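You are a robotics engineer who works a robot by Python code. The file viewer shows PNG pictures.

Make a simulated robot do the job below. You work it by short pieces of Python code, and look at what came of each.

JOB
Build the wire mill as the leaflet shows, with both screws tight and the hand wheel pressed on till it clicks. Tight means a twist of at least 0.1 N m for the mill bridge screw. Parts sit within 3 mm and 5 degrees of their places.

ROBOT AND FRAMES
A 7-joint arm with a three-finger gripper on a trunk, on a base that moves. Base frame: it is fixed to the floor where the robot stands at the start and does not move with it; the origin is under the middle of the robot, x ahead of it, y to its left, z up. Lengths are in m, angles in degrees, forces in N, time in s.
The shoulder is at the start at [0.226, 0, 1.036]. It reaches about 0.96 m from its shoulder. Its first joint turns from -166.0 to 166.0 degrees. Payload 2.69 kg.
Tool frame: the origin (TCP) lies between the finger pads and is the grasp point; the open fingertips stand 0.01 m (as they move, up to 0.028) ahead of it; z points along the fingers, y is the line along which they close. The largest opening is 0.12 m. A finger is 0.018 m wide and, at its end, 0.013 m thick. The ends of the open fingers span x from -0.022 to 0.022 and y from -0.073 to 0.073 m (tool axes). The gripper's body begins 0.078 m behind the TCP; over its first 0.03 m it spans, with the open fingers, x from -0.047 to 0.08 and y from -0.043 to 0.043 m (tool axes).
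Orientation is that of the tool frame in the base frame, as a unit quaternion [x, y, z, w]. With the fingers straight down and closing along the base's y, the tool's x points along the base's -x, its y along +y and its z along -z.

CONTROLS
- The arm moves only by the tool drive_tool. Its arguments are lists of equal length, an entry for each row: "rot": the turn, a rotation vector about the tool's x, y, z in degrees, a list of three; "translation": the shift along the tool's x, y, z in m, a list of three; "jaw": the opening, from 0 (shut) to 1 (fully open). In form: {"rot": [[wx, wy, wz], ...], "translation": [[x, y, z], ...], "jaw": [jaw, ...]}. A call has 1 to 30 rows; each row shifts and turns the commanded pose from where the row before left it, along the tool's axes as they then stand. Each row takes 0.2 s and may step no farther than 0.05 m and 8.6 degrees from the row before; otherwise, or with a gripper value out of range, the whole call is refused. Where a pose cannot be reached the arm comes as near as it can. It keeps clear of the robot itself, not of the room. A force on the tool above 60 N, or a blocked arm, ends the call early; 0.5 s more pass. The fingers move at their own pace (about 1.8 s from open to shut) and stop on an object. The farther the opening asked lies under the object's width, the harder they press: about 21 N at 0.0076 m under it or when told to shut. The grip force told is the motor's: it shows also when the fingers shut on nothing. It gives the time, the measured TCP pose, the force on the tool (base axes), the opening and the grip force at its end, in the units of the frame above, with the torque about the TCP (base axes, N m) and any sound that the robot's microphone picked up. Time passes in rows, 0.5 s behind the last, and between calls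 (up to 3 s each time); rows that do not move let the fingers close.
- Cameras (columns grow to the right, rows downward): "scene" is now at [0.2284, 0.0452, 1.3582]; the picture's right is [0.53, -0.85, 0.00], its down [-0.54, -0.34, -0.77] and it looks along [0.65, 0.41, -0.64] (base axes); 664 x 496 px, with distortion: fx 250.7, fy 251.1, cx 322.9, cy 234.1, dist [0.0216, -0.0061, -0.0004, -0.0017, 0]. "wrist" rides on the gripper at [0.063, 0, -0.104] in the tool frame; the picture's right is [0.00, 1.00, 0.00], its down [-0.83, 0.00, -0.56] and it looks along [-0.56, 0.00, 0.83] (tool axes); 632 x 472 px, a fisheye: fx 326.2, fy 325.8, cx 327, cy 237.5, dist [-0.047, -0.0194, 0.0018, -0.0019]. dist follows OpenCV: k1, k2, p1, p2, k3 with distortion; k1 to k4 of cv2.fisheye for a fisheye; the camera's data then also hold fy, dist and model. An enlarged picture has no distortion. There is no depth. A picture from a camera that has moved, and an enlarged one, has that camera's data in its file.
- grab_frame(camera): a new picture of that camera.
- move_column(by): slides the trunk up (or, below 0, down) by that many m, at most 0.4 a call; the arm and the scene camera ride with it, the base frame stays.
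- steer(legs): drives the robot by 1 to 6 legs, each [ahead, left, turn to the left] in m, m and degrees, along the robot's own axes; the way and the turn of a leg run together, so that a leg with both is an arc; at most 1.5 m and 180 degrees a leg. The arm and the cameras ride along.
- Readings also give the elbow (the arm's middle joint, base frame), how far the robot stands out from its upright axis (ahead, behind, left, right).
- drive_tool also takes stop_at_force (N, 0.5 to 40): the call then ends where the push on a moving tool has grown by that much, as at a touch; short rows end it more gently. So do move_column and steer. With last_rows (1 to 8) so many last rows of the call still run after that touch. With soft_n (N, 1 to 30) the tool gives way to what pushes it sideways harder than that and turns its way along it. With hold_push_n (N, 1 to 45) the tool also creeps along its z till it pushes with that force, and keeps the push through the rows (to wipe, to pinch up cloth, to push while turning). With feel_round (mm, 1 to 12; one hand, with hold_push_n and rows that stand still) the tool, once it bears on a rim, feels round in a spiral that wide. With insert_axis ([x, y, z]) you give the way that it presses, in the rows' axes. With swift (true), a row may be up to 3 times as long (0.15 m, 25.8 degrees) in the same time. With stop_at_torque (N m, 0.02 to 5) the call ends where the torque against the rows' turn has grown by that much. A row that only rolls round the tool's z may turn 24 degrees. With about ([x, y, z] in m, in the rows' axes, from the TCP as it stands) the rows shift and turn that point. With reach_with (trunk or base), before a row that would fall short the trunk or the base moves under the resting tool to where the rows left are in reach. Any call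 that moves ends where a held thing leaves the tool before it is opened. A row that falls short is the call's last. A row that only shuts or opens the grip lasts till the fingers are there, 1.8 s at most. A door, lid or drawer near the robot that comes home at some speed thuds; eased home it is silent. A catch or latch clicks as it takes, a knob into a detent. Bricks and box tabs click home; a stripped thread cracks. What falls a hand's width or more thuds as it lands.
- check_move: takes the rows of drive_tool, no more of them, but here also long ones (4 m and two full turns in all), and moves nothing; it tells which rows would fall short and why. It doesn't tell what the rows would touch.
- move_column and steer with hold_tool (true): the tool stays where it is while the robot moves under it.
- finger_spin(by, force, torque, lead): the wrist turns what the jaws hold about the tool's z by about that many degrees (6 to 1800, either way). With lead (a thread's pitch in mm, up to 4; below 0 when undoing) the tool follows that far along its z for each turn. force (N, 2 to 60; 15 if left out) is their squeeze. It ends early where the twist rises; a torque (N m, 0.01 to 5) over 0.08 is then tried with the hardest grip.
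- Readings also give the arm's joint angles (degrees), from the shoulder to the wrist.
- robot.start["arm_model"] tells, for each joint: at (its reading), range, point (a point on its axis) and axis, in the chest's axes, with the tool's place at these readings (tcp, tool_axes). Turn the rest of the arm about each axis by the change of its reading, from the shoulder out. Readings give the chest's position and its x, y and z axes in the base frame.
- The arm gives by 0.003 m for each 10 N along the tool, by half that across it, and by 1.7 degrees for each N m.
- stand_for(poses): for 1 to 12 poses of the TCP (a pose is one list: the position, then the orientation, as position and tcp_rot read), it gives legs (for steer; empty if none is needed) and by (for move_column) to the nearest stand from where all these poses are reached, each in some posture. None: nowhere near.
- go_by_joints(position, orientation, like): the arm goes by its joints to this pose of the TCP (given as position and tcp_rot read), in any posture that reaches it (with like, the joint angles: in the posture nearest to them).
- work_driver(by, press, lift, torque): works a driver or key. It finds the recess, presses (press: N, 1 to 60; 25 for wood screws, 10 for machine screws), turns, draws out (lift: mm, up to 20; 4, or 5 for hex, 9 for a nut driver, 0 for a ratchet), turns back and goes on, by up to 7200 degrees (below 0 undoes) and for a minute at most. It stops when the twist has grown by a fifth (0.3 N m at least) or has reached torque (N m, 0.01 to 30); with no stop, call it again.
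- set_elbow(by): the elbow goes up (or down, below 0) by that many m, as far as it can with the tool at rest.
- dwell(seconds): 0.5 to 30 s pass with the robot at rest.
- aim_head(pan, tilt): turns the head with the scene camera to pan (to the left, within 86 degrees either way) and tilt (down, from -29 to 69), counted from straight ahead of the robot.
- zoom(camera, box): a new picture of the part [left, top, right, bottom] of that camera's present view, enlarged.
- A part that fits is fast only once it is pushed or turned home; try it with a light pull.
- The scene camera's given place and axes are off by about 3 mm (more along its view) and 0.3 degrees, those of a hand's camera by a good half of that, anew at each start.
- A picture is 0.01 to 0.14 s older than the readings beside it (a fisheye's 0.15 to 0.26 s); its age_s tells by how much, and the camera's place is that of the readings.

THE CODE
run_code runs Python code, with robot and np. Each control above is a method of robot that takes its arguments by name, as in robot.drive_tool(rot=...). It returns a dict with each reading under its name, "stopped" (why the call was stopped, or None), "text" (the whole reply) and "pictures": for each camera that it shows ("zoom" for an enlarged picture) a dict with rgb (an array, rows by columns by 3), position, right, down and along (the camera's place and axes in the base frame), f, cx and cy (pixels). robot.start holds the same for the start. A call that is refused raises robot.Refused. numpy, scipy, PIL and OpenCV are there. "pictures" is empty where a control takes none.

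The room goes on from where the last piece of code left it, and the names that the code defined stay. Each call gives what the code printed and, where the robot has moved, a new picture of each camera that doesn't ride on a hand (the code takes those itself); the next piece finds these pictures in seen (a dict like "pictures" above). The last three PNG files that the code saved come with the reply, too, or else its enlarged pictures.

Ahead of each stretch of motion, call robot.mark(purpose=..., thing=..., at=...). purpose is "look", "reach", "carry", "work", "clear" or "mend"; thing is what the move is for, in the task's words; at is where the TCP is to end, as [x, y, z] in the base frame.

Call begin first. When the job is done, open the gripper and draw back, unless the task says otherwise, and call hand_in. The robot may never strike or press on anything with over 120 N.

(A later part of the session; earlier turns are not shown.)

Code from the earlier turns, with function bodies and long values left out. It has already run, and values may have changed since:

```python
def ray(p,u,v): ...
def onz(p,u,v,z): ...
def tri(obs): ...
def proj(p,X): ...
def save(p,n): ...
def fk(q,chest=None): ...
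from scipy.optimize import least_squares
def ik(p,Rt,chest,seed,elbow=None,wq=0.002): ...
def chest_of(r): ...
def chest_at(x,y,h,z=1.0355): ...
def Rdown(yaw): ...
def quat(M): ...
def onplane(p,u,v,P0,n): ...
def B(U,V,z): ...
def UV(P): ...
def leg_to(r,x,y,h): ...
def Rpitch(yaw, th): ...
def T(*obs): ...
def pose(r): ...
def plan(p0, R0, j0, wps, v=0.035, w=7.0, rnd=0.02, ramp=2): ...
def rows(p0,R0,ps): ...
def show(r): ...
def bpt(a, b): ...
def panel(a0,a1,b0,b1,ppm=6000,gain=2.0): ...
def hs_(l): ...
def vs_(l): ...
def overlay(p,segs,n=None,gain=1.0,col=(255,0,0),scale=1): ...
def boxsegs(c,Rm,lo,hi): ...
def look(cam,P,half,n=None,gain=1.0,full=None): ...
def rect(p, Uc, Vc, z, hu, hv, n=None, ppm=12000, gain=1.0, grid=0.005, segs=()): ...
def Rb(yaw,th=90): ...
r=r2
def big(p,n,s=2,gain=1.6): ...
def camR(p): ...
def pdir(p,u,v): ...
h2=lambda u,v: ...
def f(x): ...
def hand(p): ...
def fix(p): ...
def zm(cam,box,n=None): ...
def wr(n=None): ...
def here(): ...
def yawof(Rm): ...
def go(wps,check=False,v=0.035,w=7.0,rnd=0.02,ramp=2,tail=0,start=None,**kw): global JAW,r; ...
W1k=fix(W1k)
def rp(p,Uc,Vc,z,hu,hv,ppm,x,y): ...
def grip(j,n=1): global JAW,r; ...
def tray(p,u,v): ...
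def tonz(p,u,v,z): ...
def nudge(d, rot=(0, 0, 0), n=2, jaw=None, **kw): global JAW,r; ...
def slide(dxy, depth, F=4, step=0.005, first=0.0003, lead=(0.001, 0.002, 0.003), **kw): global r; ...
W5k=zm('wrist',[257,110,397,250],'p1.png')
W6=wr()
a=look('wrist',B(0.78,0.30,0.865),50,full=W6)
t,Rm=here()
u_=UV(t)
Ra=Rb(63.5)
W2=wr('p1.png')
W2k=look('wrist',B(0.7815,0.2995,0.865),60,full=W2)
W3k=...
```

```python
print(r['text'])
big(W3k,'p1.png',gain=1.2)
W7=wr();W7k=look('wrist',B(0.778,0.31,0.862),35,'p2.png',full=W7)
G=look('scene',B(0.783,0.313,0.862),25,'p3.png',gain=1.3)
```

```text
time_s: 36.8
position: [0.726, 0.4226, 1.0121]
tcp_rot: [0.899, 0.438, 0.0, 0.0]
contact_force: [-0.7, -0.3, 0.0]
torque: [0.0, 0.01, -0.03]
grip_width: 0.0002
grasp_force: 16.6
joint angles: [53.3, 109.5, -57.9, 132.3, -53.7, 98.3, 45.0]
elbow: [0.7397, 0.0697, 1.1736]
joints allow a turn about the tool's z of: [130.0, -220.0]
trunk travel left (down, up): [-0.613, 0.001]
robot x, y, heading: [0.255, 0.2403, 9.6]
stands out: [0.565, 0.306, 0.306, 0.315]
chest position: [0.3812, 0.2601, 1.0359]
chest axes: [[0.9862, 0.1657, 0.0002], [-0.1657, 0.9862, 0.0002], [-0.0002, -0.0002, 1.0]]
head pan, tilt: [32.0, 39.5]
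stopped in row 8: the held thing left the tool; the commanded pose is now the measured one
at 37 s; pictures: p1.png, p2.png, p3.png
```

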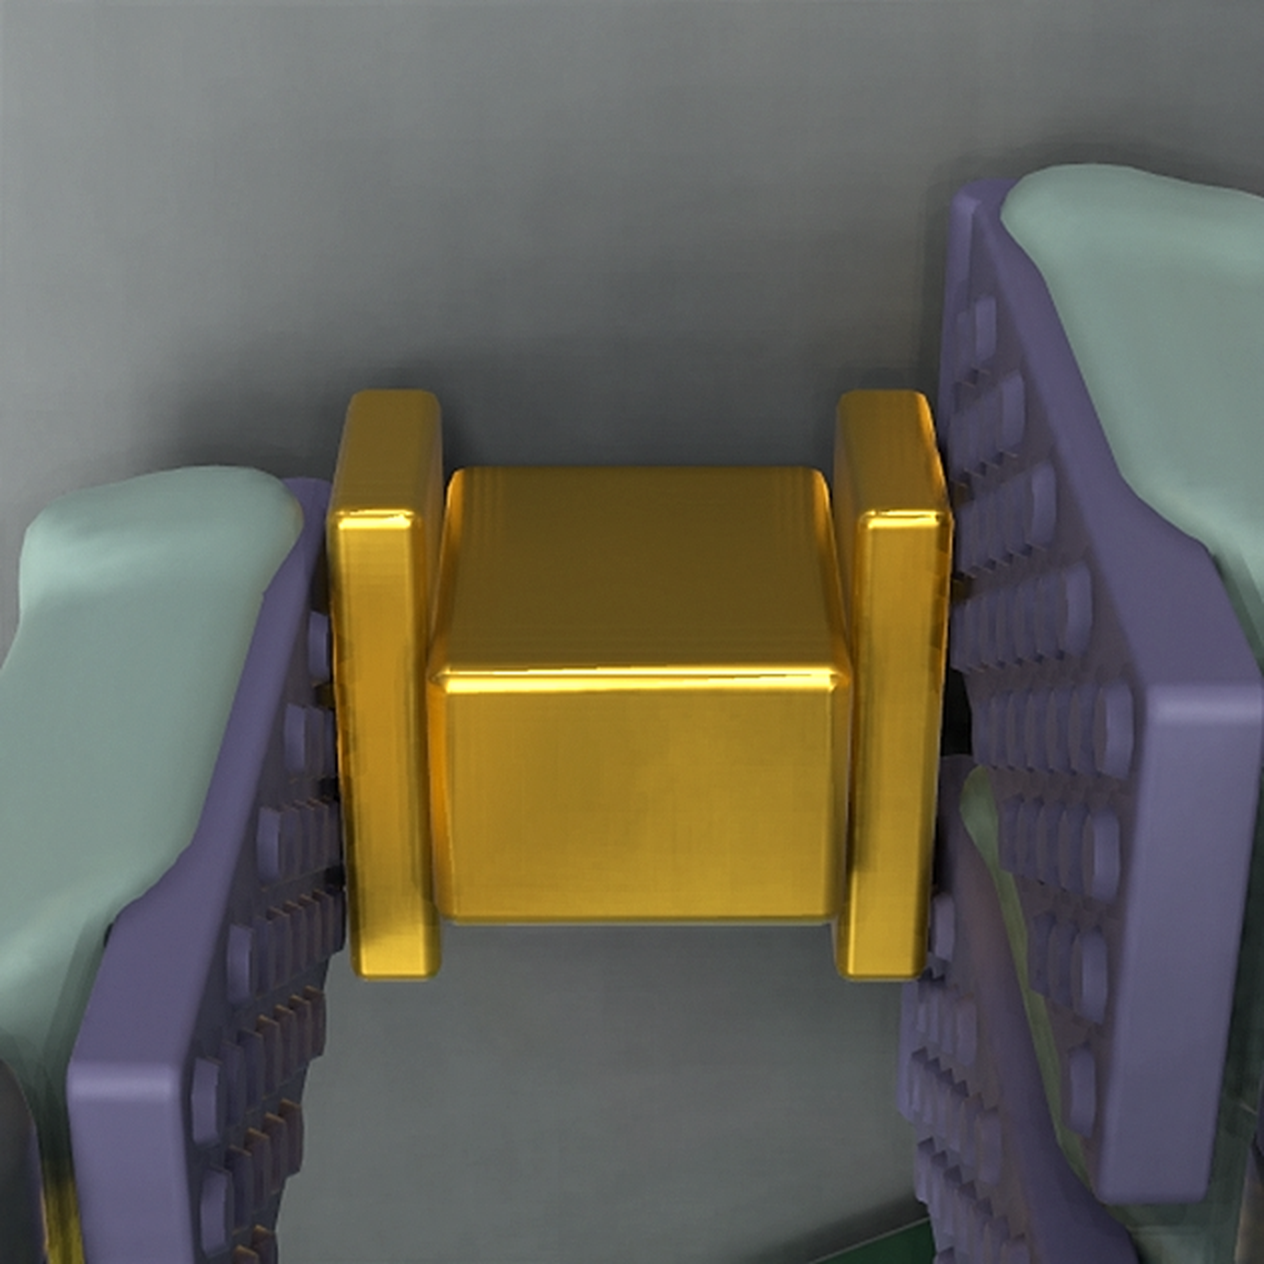

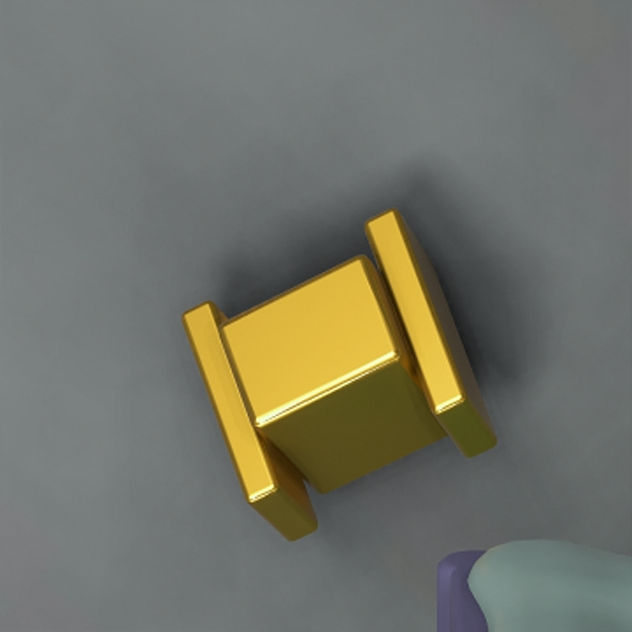

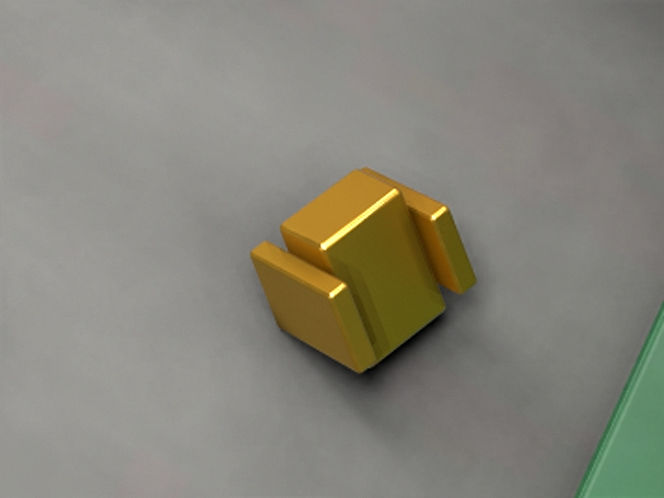

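```python
c=[UV(onz(W7k,*q,z)) for q,z in (((221,324),0.8701),((363,253),0.8701),((400,356),0.876),((256,430),0.876))]
c=np.array(c);print(c,np.linalg.norm(c[0]-c[1]),np.linalg.norm(c[2]-c[3]),np.linalg.norm(c[1]-c[2]))
d=(c[1]-c[0])+(c[2]-c[3]);yw=np.degrees(np.arctan2(d[1],d[0]))+90;print(yw)
ex=np.array([np.cos(np.radians(yw)),np.sin(np.radians(yw)),0]);tl=np.radians(31)
ctr=c.mean(0)-0.010*(ex*np.sin(tl)+np.array([0,0,np.cos(tl)]));piv=(c[0]+c[1])/2-0.020*(ex*np.sin(tl)+np.array([0,0,np.cos(tl)]));upr=piv-0.0057*ex
print(ctr,piv,upr)
print(Rb(yw,98)[:,2],ex)
```

```text
[[0.7741 0.3195 0.8701]
 [0.7886 0.3136 0.8701]
 [0.785  0.3053 0.876 ]
 [0.7701 0.311  0.876 ]] 0.015690662147244645 0.016007975926859395 0.010802619155939589
68.3727913991456
[0.7776 0.3076 0.8645] [0.7776 0.307  0.853 ] [0.7755 0.3017 0.853 ]
[-0.0292 -0.1361 -0.9903] [0.3686 0.9296 0.    ]
at 37 s; pictures: none, as the robot has not moved
```

```python
robot.mark(purpose='mend',thing='second lower bearing block',at=B(piv[0],piv[1],0.8885).tolist())
Rg=Rb(yw,98);Ra=Rb(yw);PV=B(*piv)
go([(PV-Rg[:,2]*0.09,Rg,0.3),(PV-Rg[:,2]*0.058,Rg,0.3)],v=0.03,rnd=0.008)
W8=zm('wrist',[247,100,407,260],'p1.png')
segs=boxsegs(B(*ctr),Rb(yw,121),[-.0057,-.0082,-.01],[.0057,.0082,.01])
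overlay(W8,segs,'p1.png')
```

```text
t 38.4 UVz [0.781  0.3135 0.9108] yaw 68.28 z [-0.029 -0.139 -0.99 ] F [0.2, 0.1, 0.5] T [-0.01, 0.0, 0.05] w 0.0357 0.1 q [42.8, 103.6, -74.6, 136.7, -65.9, 97.5, 27.9] elb [ 0.798 -0.017  1.13 ] stop None
    ["joints allow a turn about the tool's z of: [150.0, -200.0]"]
   cam-tcp [0.7805 0.3143 0.9103] err mm [-0.0628 -0.1814 -0.1078] rot err [-0.01  0.03 -0.15]
at 38 s; pictures: scene, p1.png
```

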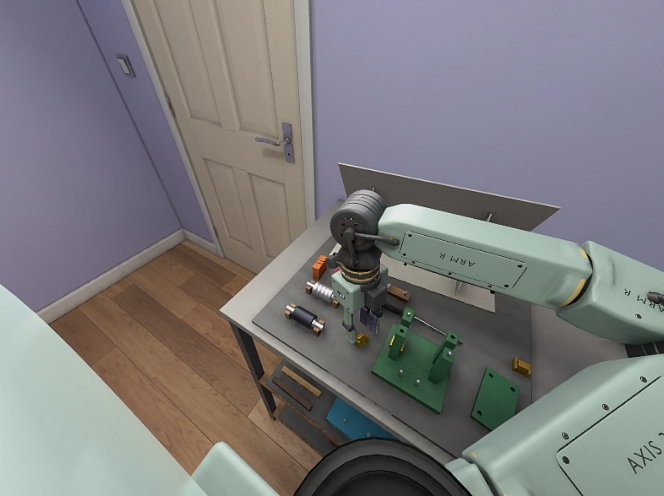

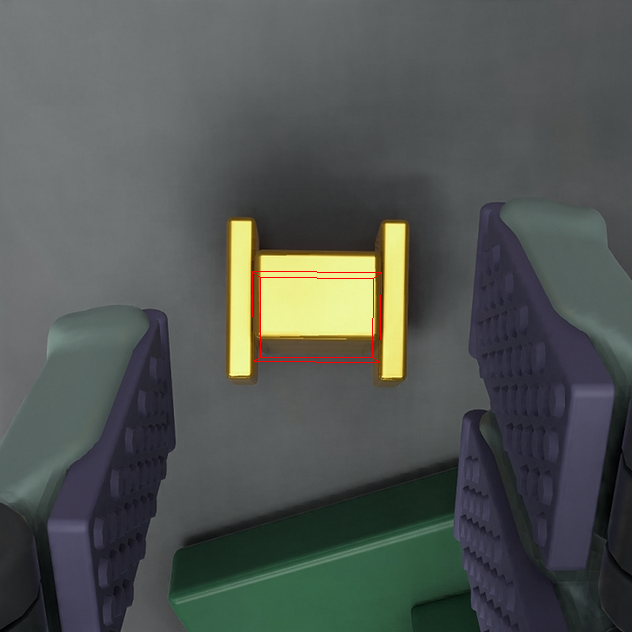

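```python
piv2=piv+0.0022*ex;PV=B(*piv2);Rg=Rb(yw-0.5,100.5);Ra=Rb(yw-0.5)
go([(PV-Rg[:,2]*0.036,Rg,0.27)],v=0.012,ramp=1,stop_at_force=5)
if not r['stopped']:
    grip(0.18)
    go([(PV+[0,0,0.0365],Ra,0.18)],w=3.5,ramp=1)
    grip(0.28)
    W8=zm('wrist',[267,130,387,250]);big(W8,'p1.png',gain=1.2)
    G=look('scene',B(0.783,0.31,0.862),25,'p3.png',gain=1.3)
```

```text
t 39.8 UVz [0.7815 0.3143 0.8895] yaw 67.77 z [-0.038 -0.178 -0.983] F [0.1, -0.3, 0.2] T [-0.03, 0.02, -0.01] w 0.0327 0.1 q [40.8, 103.4, -79.2, 136.4, -68.1, 96.9, 29.0] elb [ 0.805 -0.009  1.125] stop None
    ["joints allow a turn about the tool's z of: [150.0, -200.0]"]
   cam-tcp [0.7819 0.315  0.889 ] err mm [ 1.0517 -0.1164  0.6743] rot err [ 0.08 -0.2  -0.09]
t 40.5 UVz [0.7815 0.3144 0.8895] yaw 67.77 z [-0.037 -0.177 -0.983] F [-0.3, 0.2, -0.5] T [0.04, 0.01, 0.0] w 0.0253 7.9 q [40.9, 103.4, -79.2, 136.4, -68.1, 96.9, 29.0] elb [ 0.805 -0.009  1.125] stop None
    ['mean force: [-0.02, 0.02, -0.06]', "joints allow a turn about the tool's z of: [150.0, -200.0]"]
t 41.6 UVz [0.7796 0.3084 0.8914] yaw 68.16 z [-0.003 -0.003 -1.   ] F [1.4, -0.7, 3.8] T [-0.04, -0.05, 0.02] w 0.0253 7.7 q [49.2, 99.2, -74.5, 142.3, -71.9, 92.2, 26.5] elb [ 0.777 -0.05   1.103] stop None
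    ["joints allow a turn about the tool's z of: [150.0, -200.0]"]
   cam-tcp [0.7784 0.3089 0.8897] err mm [-0.0387 -0.1592  0.2018] rot err [-0.19  0.08  0.2 ]
t 42.1 UVz [0.779  0.3094 0.8889] yaw 68.16 z [ 0.001 -0.007 -1.   ] F [-0.4, -0.1, 0.2] T [0.02, 0.02, 0.03] w 0.0335 0.0 q [49.2, 99.2, -74.6, 142.3, -72.1, 92.1, 26.5] elb [ 0.777 -0.05   1.102] stop None
    ['mean force: [0.39, -0.35, 1.17]', "joints allow a turn about the tool's z of: [150.0, -200.0]"]
at 42 s; pictures: scene, p1.png, p3.png
```

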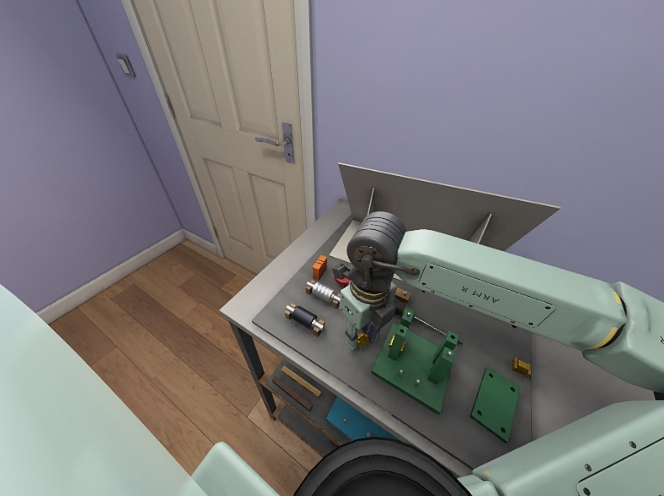

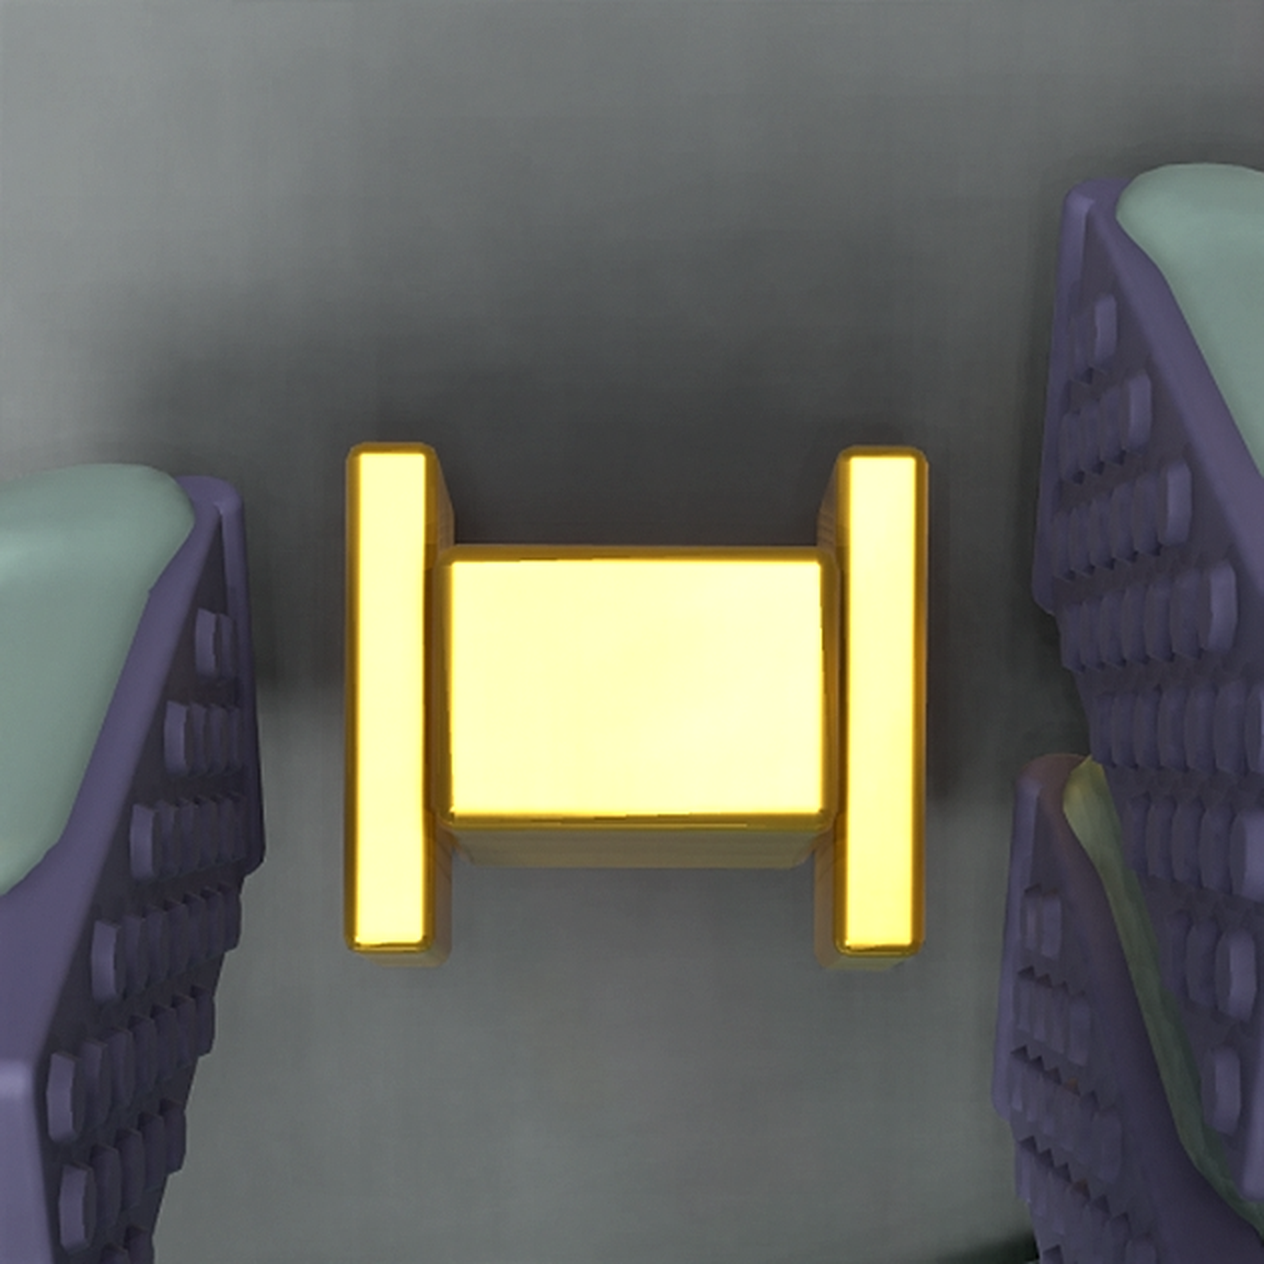

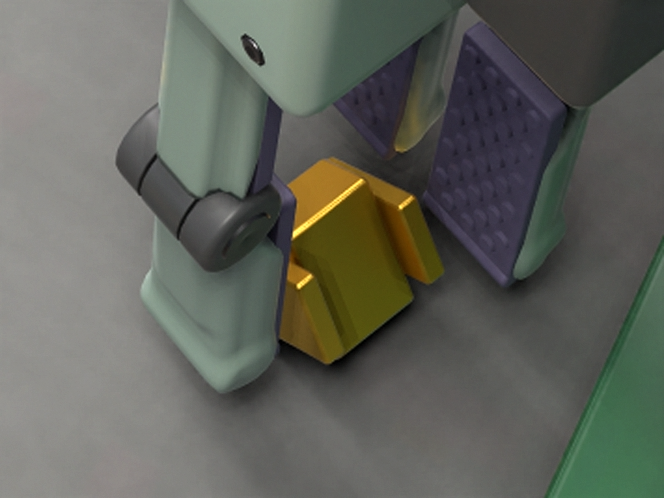

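```python
t,Rm=here();PV=t+Rm@[0,0,0.0365]
grip(0.0)
Rn=Rb(yw-0.5,75)
go([(t+[0,0,0.0015],Rm,0),(PV+[0,0,0.0015]-Rn[:,2]*0.0365,Rn,0)],v=0.003,w=4,ramp=1,rnd=0)
W8=zm('wrist',[267,130,387,250],'p2.png')
grip(0.27)
W8=zm('wrist',[267,130,387,250]);big(W8,'p1.png',gain=1.2)
G=look('scene',B(0.783,0.31,0.862),25,'p3.png',gain=1.3)
```

```text
t 43.0 UVz [0.7791 0.3093 0.8889] yaw 68.16 z [-0.002 -0.007 -1.   ] F [0.8, -1.2, -0.1] T [0.0, 0.02, 0.01] w 0.0251 20.8 q [49.2, 99.2, -74.6, 142.3, -72.1, 92.2, 26.5] elb [ 0.777 -0.05   1.102] stop None
    ['mean force: [-0.05, 0.07, -0.12]', "joints allow a turn about the tool's z of: [150.0, -200.0]"]
t 44.2 UVz [0.7784 0.3043 0.8915] yaw 67.69 z [ 0.028  0.145 -0.989] F [0.3, 0.3, -0.7] T [-0.01, 0.02, 0.01] w 0.0251 21.1 q [56.5, 94.3, -70.9, 146.5, -74.8, 88.8, 24.0] elb [ 0.744 -0.086  1.071] stop None
    ['out of reach, approached as far as the arm can: row 5 (row 5: joint 4 at its end (1 is at the shoulder); short by 0.003 m and 3.0 degrees)', "joints allow a turn about the tool's z of: [160.0, -200.0]"]
   cam-tcp [0.7767 0.3037 0.8905] err mm [1.1892 2.6861 1.05  ] rot err [-6.19  1.89 -0.16]
t 44.8 UVz [0.7788 0.3045 0.8915] yaw 67.84 z [ 0.026  0.149 -0.988] F [0.0, 0.0, -0.1] T [0.01, 0.01, 0.01] w 0.0323 0.0 q [56.6, 94.2, -70.9, 146.5, -74.9, 88.7, 23.9] elb [ 0.742 -0.088  1.068] stop None
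    ['mean force: [0.34, 0.03, -0.6]', "joints allow a turn about the tool's z of: [160.0, -200.0]"]
at 45 s; pictures: scene, p2.png, p1.png, p3.png
```

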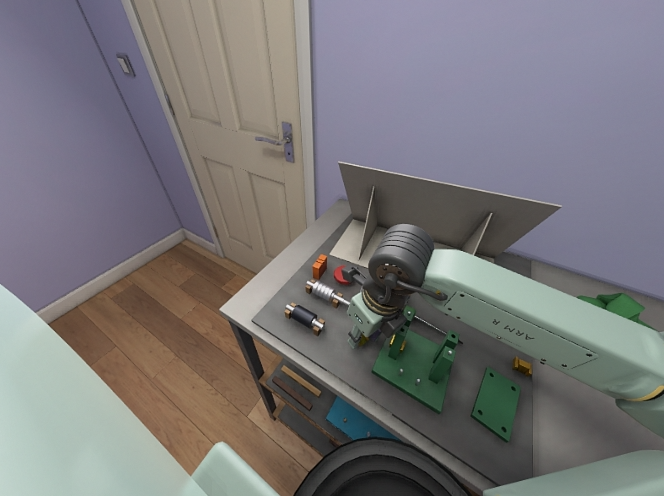

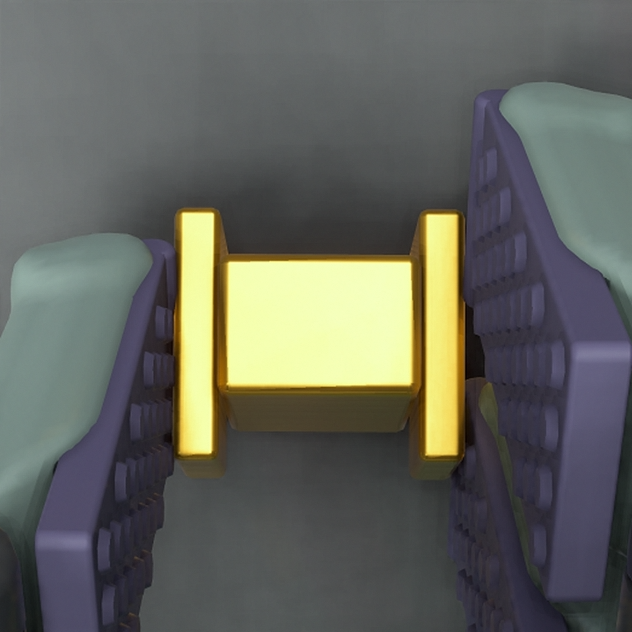

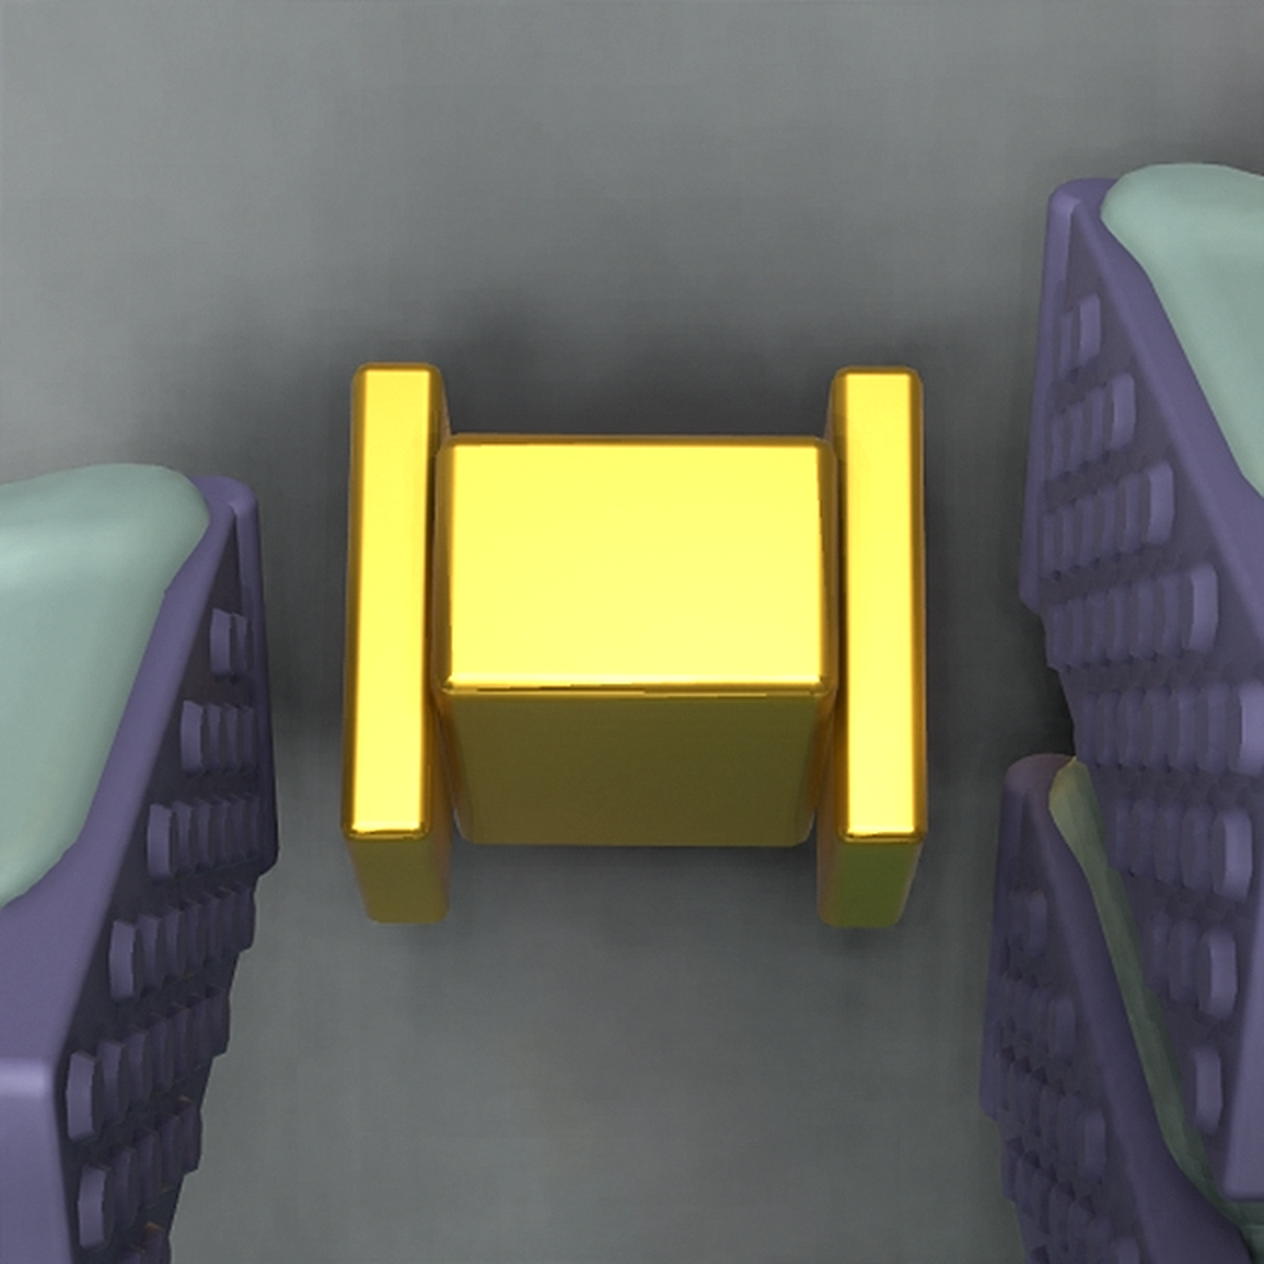

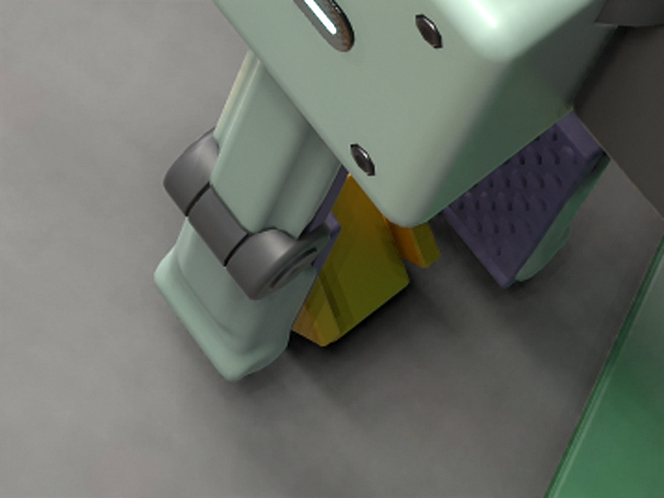

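```python
def pnp(p,pts,x0,mk):
    def f(x):
        c,Rm=mk(x);return np.concatenate([proj(p,c+Rm@np.array(X))[0]-np.array(uv) for X,uv in pts])
    s=least_squares(f,x0,x_scale=[0.001,0.001,0.001]+[1]*(len(x0)-3));return s.x,np.sqrt(np.mean(s.fun**2))
cx_,cy_,cz_=0.0057,0.0082,0.010;fx_,fy_,fz_=0.0106,0.0121,0.007
pts=[((cx_,-cy_,-cz_),h2(437,434)),((cx_,cy_,-cz_),h2(836,436)),((-cx_,cy_,-cz_),h2(838,692)),((-cx_,-cy_,-cz_),h2(436,688)),((-cx_,-cy_,cz_),h2(458,843)),((-cx_,cy_,cz_),h2(812,846)),
((fx_,-fy_,-fz_),h2(352,363)),((fx_,fy_,-fz_),h2(922,367)),((-fx_,fy_,-fz_),h2(928,840)),((-fx_,-fy_,-fz_),h2(342,835)),((-fx_,-fy_,fz_),h2(366,922)),((-fx_,fy_,fz_),h2(902,927))]
x,e=pnp(W8,pts,[0.778,0.31,0.8645,68,121],lambda x:(B(*x[:3]),Rb(x[3],x[4])));print(x,e)
```

```text
[  0.7793   0.3083   0.8644  67.8761 127.6473] 1.5728359878731948
at 45 s; pictures: none, as the robot has not moved
```

```python
C=B(*x[:3]);yw=67.9;Rg=Rb(yw,110);Ra=Rb(yw);ex=np.array([np.cos(np.radians(yw)),np.sin(np.radians(yw)),0])
go([(C-Rb(yw,95)[:,2]*0.026,Rb(yw,95),0.27),(C-Rg[:,2]*0.026,Rg,0.27)],w=6,ramp=1,rnd=0,stop_at_force=6)
if not r['stopped']:
    grip(0.0)
    go([(C+[0,0,0.001]-Rb(yw,100)[:,2]*0.026,Rb(yw,100),0),(C+[0,0,0.0008]-Ra[:,2]*0.026,Ra,0)],w=5,ramp=1,rnd=0)
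    grip(0.27)
    W8=zm('wrist',[267,130,387,250]);big(W8,'p1.png',gain=1.2)
    G=look('scene',B(0.783,0.31,0.862),25,'p3.png',gain=1.3)
```

```text
t 46.6 UVz [0.7825 0.3144 0.8896] yaw 67.79 z [-0.075 -0.338 -0.938] F [0.0, 0.4, 0.1] T [0.0, 0.02, -0.02] w 0.0323 0.0 q [34.2, 106.5, -83.6, 131.1, -63.6, 101.5, 29.7] elb [0.824 0.031 1.138] stop None
    ["joints allow a turn about the tool's z of: [150.0, -200.0]"]
   cam-tcp [0.7812 0.316  0.8897] err mm [-1.4555 -0.553   0.8823] rot err [-0.12 -0.04 -0.29]
t 47.4 UVz [0.7827 0.3152 0.8889] yaw 67.95 z [-0.073 -0.337 -0.939] F [-0.1, 0.6, 2.5] T [0.02, 0.0, 0.01] w 0.0252 20.6 q [34.0, 106.5, -83.6, 131.0, -63.7, 101.6, 29.5] elb [0.822 0.031 1.139] stop None
    ['mean force: [0.38, 0.14, 1.46]', "joints allow a turn about the tool's z of: [150.0, -200.0]"]
t 48.8 UVz [0.7796 0.3092 0.8909] yaw 68.16 z [-0.003  0.    -1.   ] F [-1.1, -0.8, 1.7] T [0.02, 0.02, 0.03] w 0.0252 21.1 q [49.6, 99.7, -74.0, 142.3, -71.3, 91.9, 26.3] elb [ 0.772 -0.055  1.102] stop None
    ["joints allow a turn about the tool's z of: [150.0, -200.0]"]
   cam-tcp [0.7794 0.3087 0.8899] err mm [ 0.1282  0.3997 -1.3394] rot err [-0.01  0.11  0.19]
t 49.7 UVz [0.78   0.3084 0.8898] yaw 68.16 z [-0.003  0.    -1.   ] F [-0.3, 0.2, -0.1] T [0.08, 0.0, 0.01] w 0.0325 0.0 q [49.6, 99.7, -74.1, 142.3, -71.5, 91.8, 26.3] elb [ 0.776 -0.055  1.103] stop None
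    ['mean force: [-0.08, -0.14, 0.84]', "joints allow a turn about the tool's z of: [150.0, -200.0]"]
at 50 s; pictures: scene, p1.png, p3.png
```

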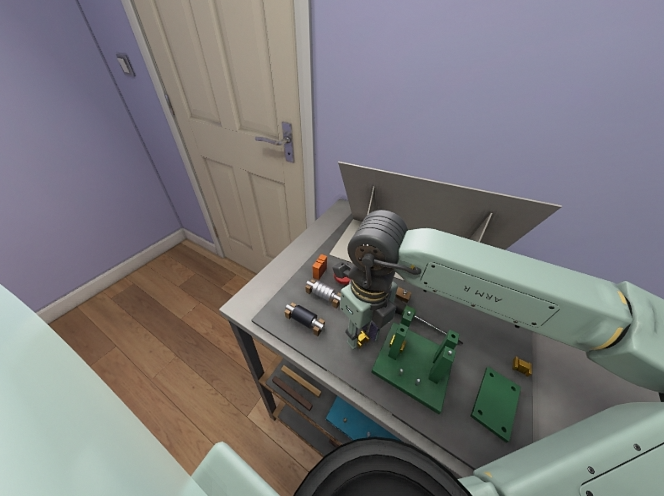

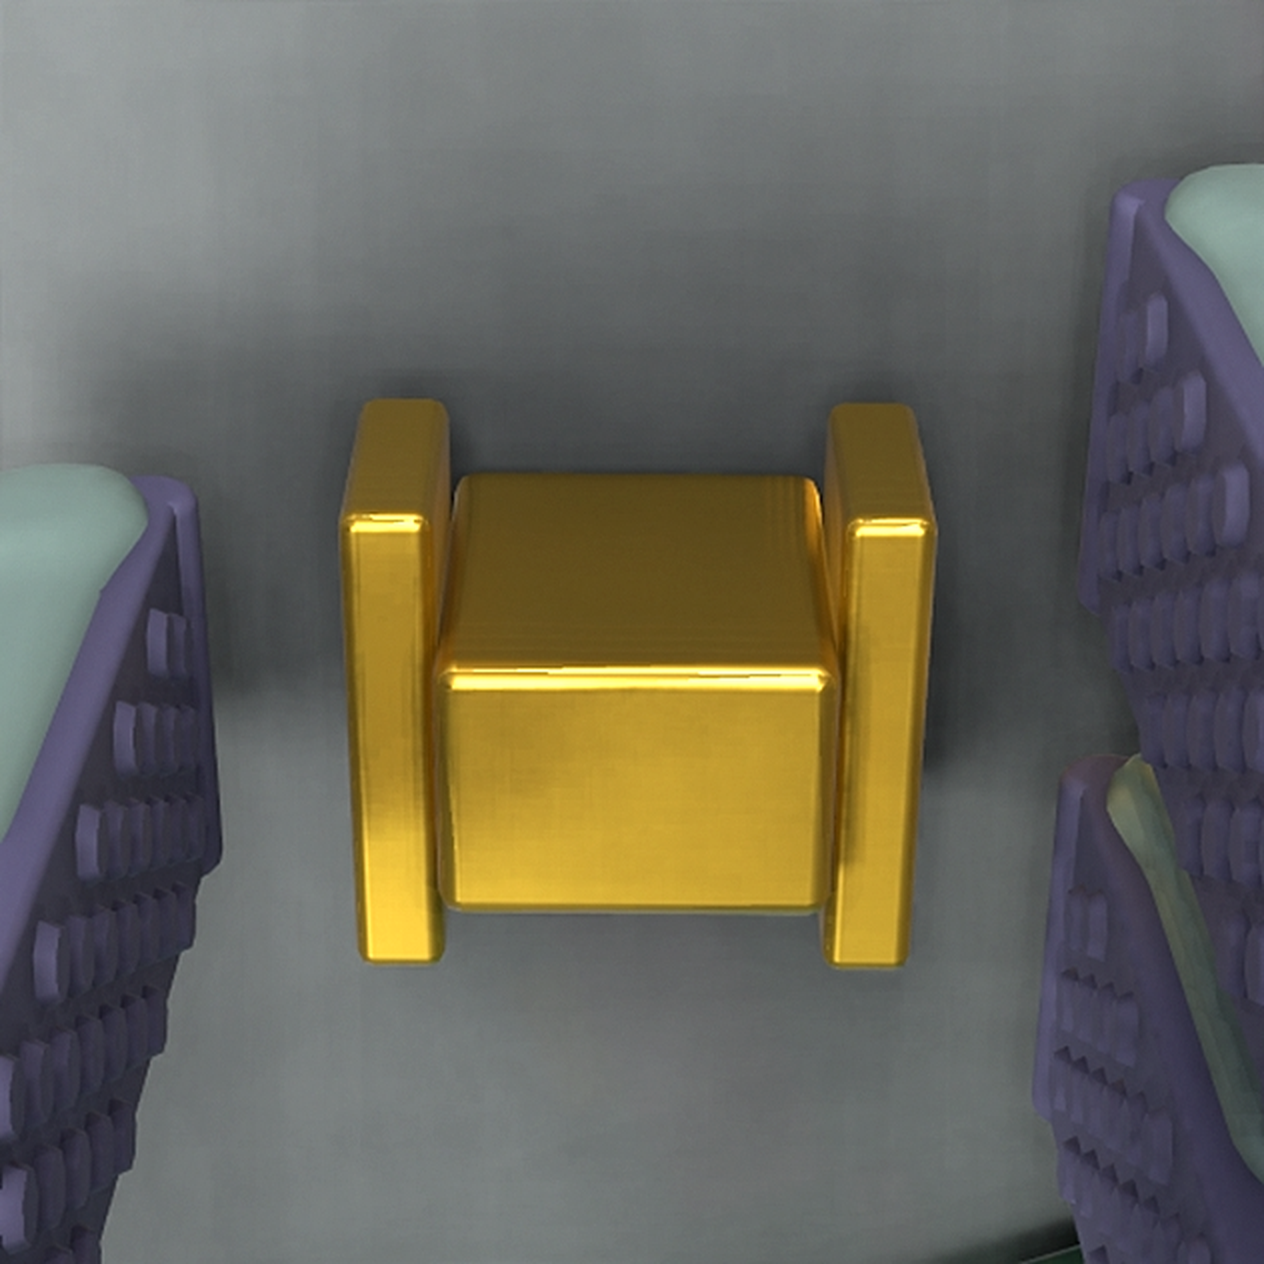

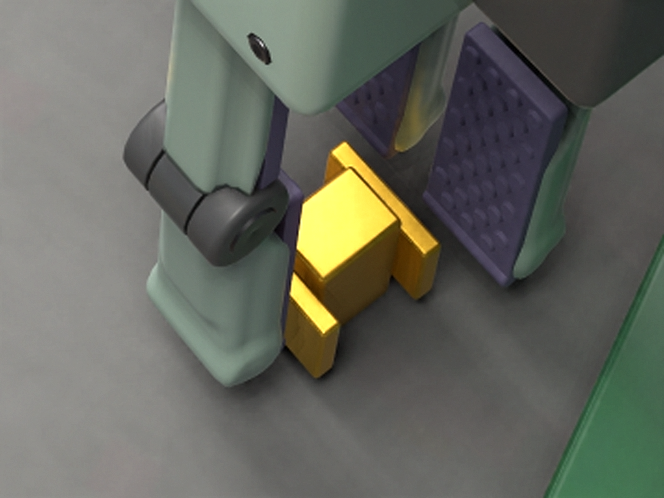

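```python
X=np.array([tonz(W8,*h2(*q),0.0168) for q in [(437,668),(838,671),(832,914),(440,911)]]);print(X*1000,X.mean(0))
robot.mark(purpose='reach',thing='second lower bearing block',at=B(0.7787,0.3069,0.8845).tolist())
nudge([X.mean(0)[0],X.mean(0)[1],0.0054],n=2,stop_at_force=6)
if not r['stopped']:
    grip(0.0)
    t,Rm=here();u_=UV(t)
    robot.mark(purpose='carry',thing='second lower bearing block',at=B(0.8005,0.1635,0.90).tolist())
    go([(B(u_[0],u_[1],0.94),Rm,0),(B(0.783,0.305,1.0),Rb(55),0),(B(0.788,0.28,1.018),Rb(38),0),(B(0.80,0.18,1.018),Rb(0),0),(B(0.8008,0.1635,1.008),Rb(0),0),(B(0.8008,0.1635,0.993),Rb(0),0)],v=0.022,w=6,rnd=0.008,ramp=3)
    W4k=zm('wrist',[257,110,397,250]);big(W4k,'p1.png',gain=1.2)
```

```text
[[ 4.1243 -8.3203 16.8   ]
 [ 4.0957  8.0994 16.8   ]
 [-7.3501  8.3153 16.8   ]
 [-7.3122 -8.504  16.8   ]] [-0.0016 -0.0001  0.0168]
t 50.4 UVz [0.7785 0.3074 0.885 ] yaw 68.16 z [-0.003  0.    -1.   ] F [-0.9, 0.3, 0.4] T [0.02, 0.02, -0.01] w 0.0325 0.0 q [49.8, 99.4, -74.9, 142.8, -72.2, 91.4, 26.4] elb [ 0.771 -0.055  1.101] stop None
    ["joints allow a turn about the tool's z of: [150.0, -200.0]"]
   cam-tcp [0.7775 0.3078 0.8838] 68.01 [-0.0022 -0.0002 -1.    ]
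t 51.2 UVz [0.7786 0.3074 0.885 ] yaw 68.16 z [-0.003  0.    -1.   ] F [0.5, -0.5, 0.5] T [-0.01, -0.05, -0.01] w 0.025 20.6 q [49.8, 99.4, -74.8, 142.8, -72.2, 91.5, 26.4] elb [ 0.771 -0.055  1.101] stop None
    ['mean force: [0.01, 0.15, -0.01]', "joints allow a turn about the tool's z of: [150.0, -200.0]"]
t 55.7 UVz [0.8021 0.1616 0.9939] yaw 0.02 z [ 0.  0. -1.] F [0.1, 0.0, -0.7] T [0.01, -0.02, 0.0] w 0.025 21.0 q [80.3, 107.4, -59.6, 134.3, -56.2, 97.8, 61.3] elb [ 0.606 -0.134  1.158] stop None
    ["joints allow a turn about the tool's z of: [20.0, -240.0]"]
   cam-tcp [0.8021 0.1624 0.9933] err mm [ 1.2901 -1.0744  0.315 ] rot err [ 0.1  -0.   -0.07]
at 56 s; pictures: scene, p1.png
```

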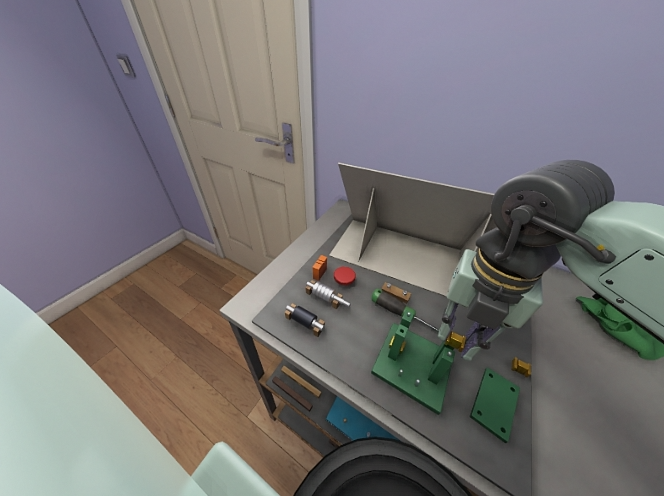

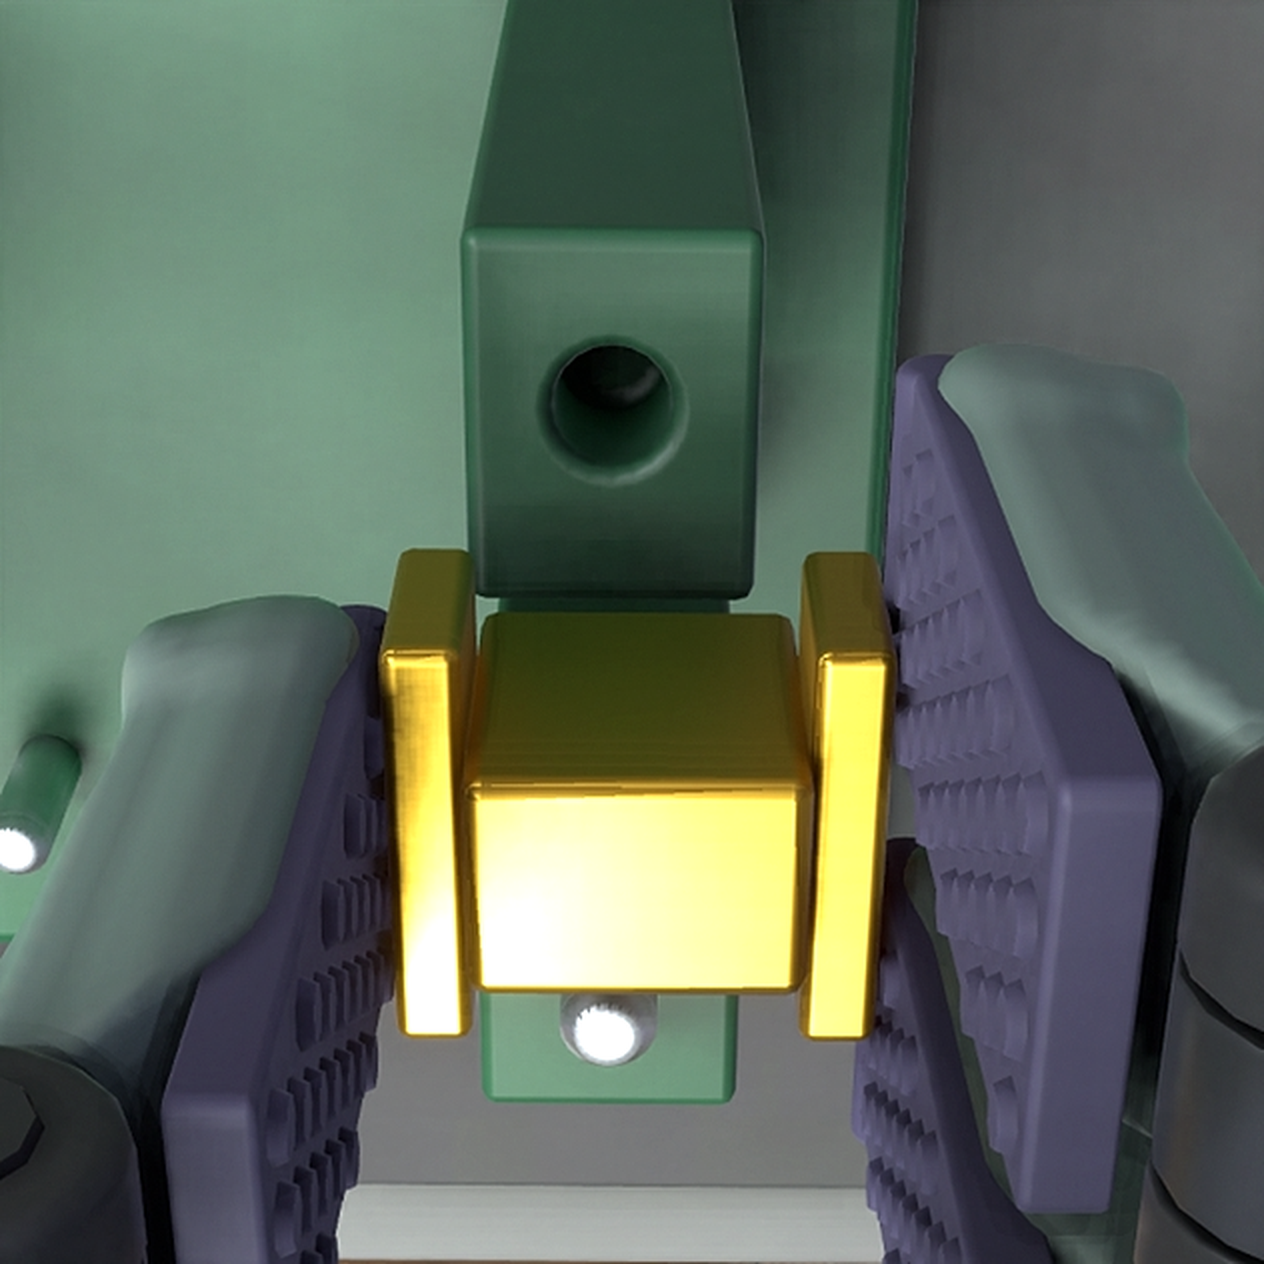

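```python
from scipy.optimize import brentq
def postfit(p,q):
    # q: far-left, far-right, near-left, near-right outer corners of a post pair
    g=lambda z:np.array([tonz(p,*uv,z) for uv in q])
    z=brentq(lambda z:(g(z)[:2,0].mean()-g(z)[2:,0].mean())-0.053,-0.05,0.2);X=g(z)
    d=X[:2].mean(0)-X[2:].mean(0);print('posts mid',X.mean(0)*1000,'yaw',np.degrees(np.arctan2(d[1],d[0])),'w',(X[1,1]-X[0,1])*1000);return X.mean(0)
def corefit(p,q):
    g=lambda z:np.array([tonz(p,*uv,z) for uv in q])
    z=brentq(lambda z:(g(z)[[1,2],1].mean()-g(z)[[0,3],1].mean())-0.0242,-0.05,0.2);X=g(z);print('flange top mid',X.mean(0)*1000,'len',(X[0,0]-X[3,0])*1000);return X.mean(0)
pm=postfit(W4k,[h2(461,227),h2(765,229),h2(482,1103),h2(736,1105)])
bm=corefit(W4k,[h2(382,650),h2(897,652),h2(870,1041),h2(399,1038)])
for nm,z,pts in (('core top',0.0112,[(466,781),(813,783),(806,995),(472,992)]),('core bot',0.0312,[(483,613),(793,615)])):
    X=np.array([tonz(W4k,*h2(*q),z) for q in pts]);print(nm,(X*1000).round(2).tolist(),X.mean(0)*1000)
```

```text
posts mid [-2.0206 -1.5107 36.9653] yaw 0.14171769864773 w 15.484953502749265
flange top mid [ 0.1874 -0.07   14.999 ] len 21.314996614930838
core top [[5.93, -8.12, 11.2], [5.93, 8.14, 11.2], [-5.56, 8.29, 11.2], [-5.5, -8.14, 11.2]] [ 0.199   0.0398 11.2   ]
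core bot [[6.01, -8.25, 31.2], [6.0, 8.17, 31.2]] [ 6.006  -0.0425 31.2   ]
at 56 s; pictures: none, as the robot has not moved
```

```python
nudge([-0.0020,-0.0014,0.0035],n=2,stop_at_force=4)
W4k=zm('wrist',[257,110,397,250]);big(W4k,'p1.png',gain=1.2)
```

```text
t 56.4 UVz [0.799  0.1641 0.9915] yaw 0.02 z [-0.     0.002 -1.   ] F [-0.4, -0.5, 0.0] T [-0.02, -0.02, 0.01] w 0.025 21.0 q [80.4, 107.3, -59.8, 134.9, -56.3, 97.5, 61.6] elb [ 0.606 -0.133  1.159] stop None
    ["joints allow a turn about the tool's z of: [20.0, -240.0]"]
   cam-tcp [0.7988 0.1622 0.9896] 0.02 [ 0.0008  0.0011 -1.    ]
at 56 s; pictures: scene, p1.png
```

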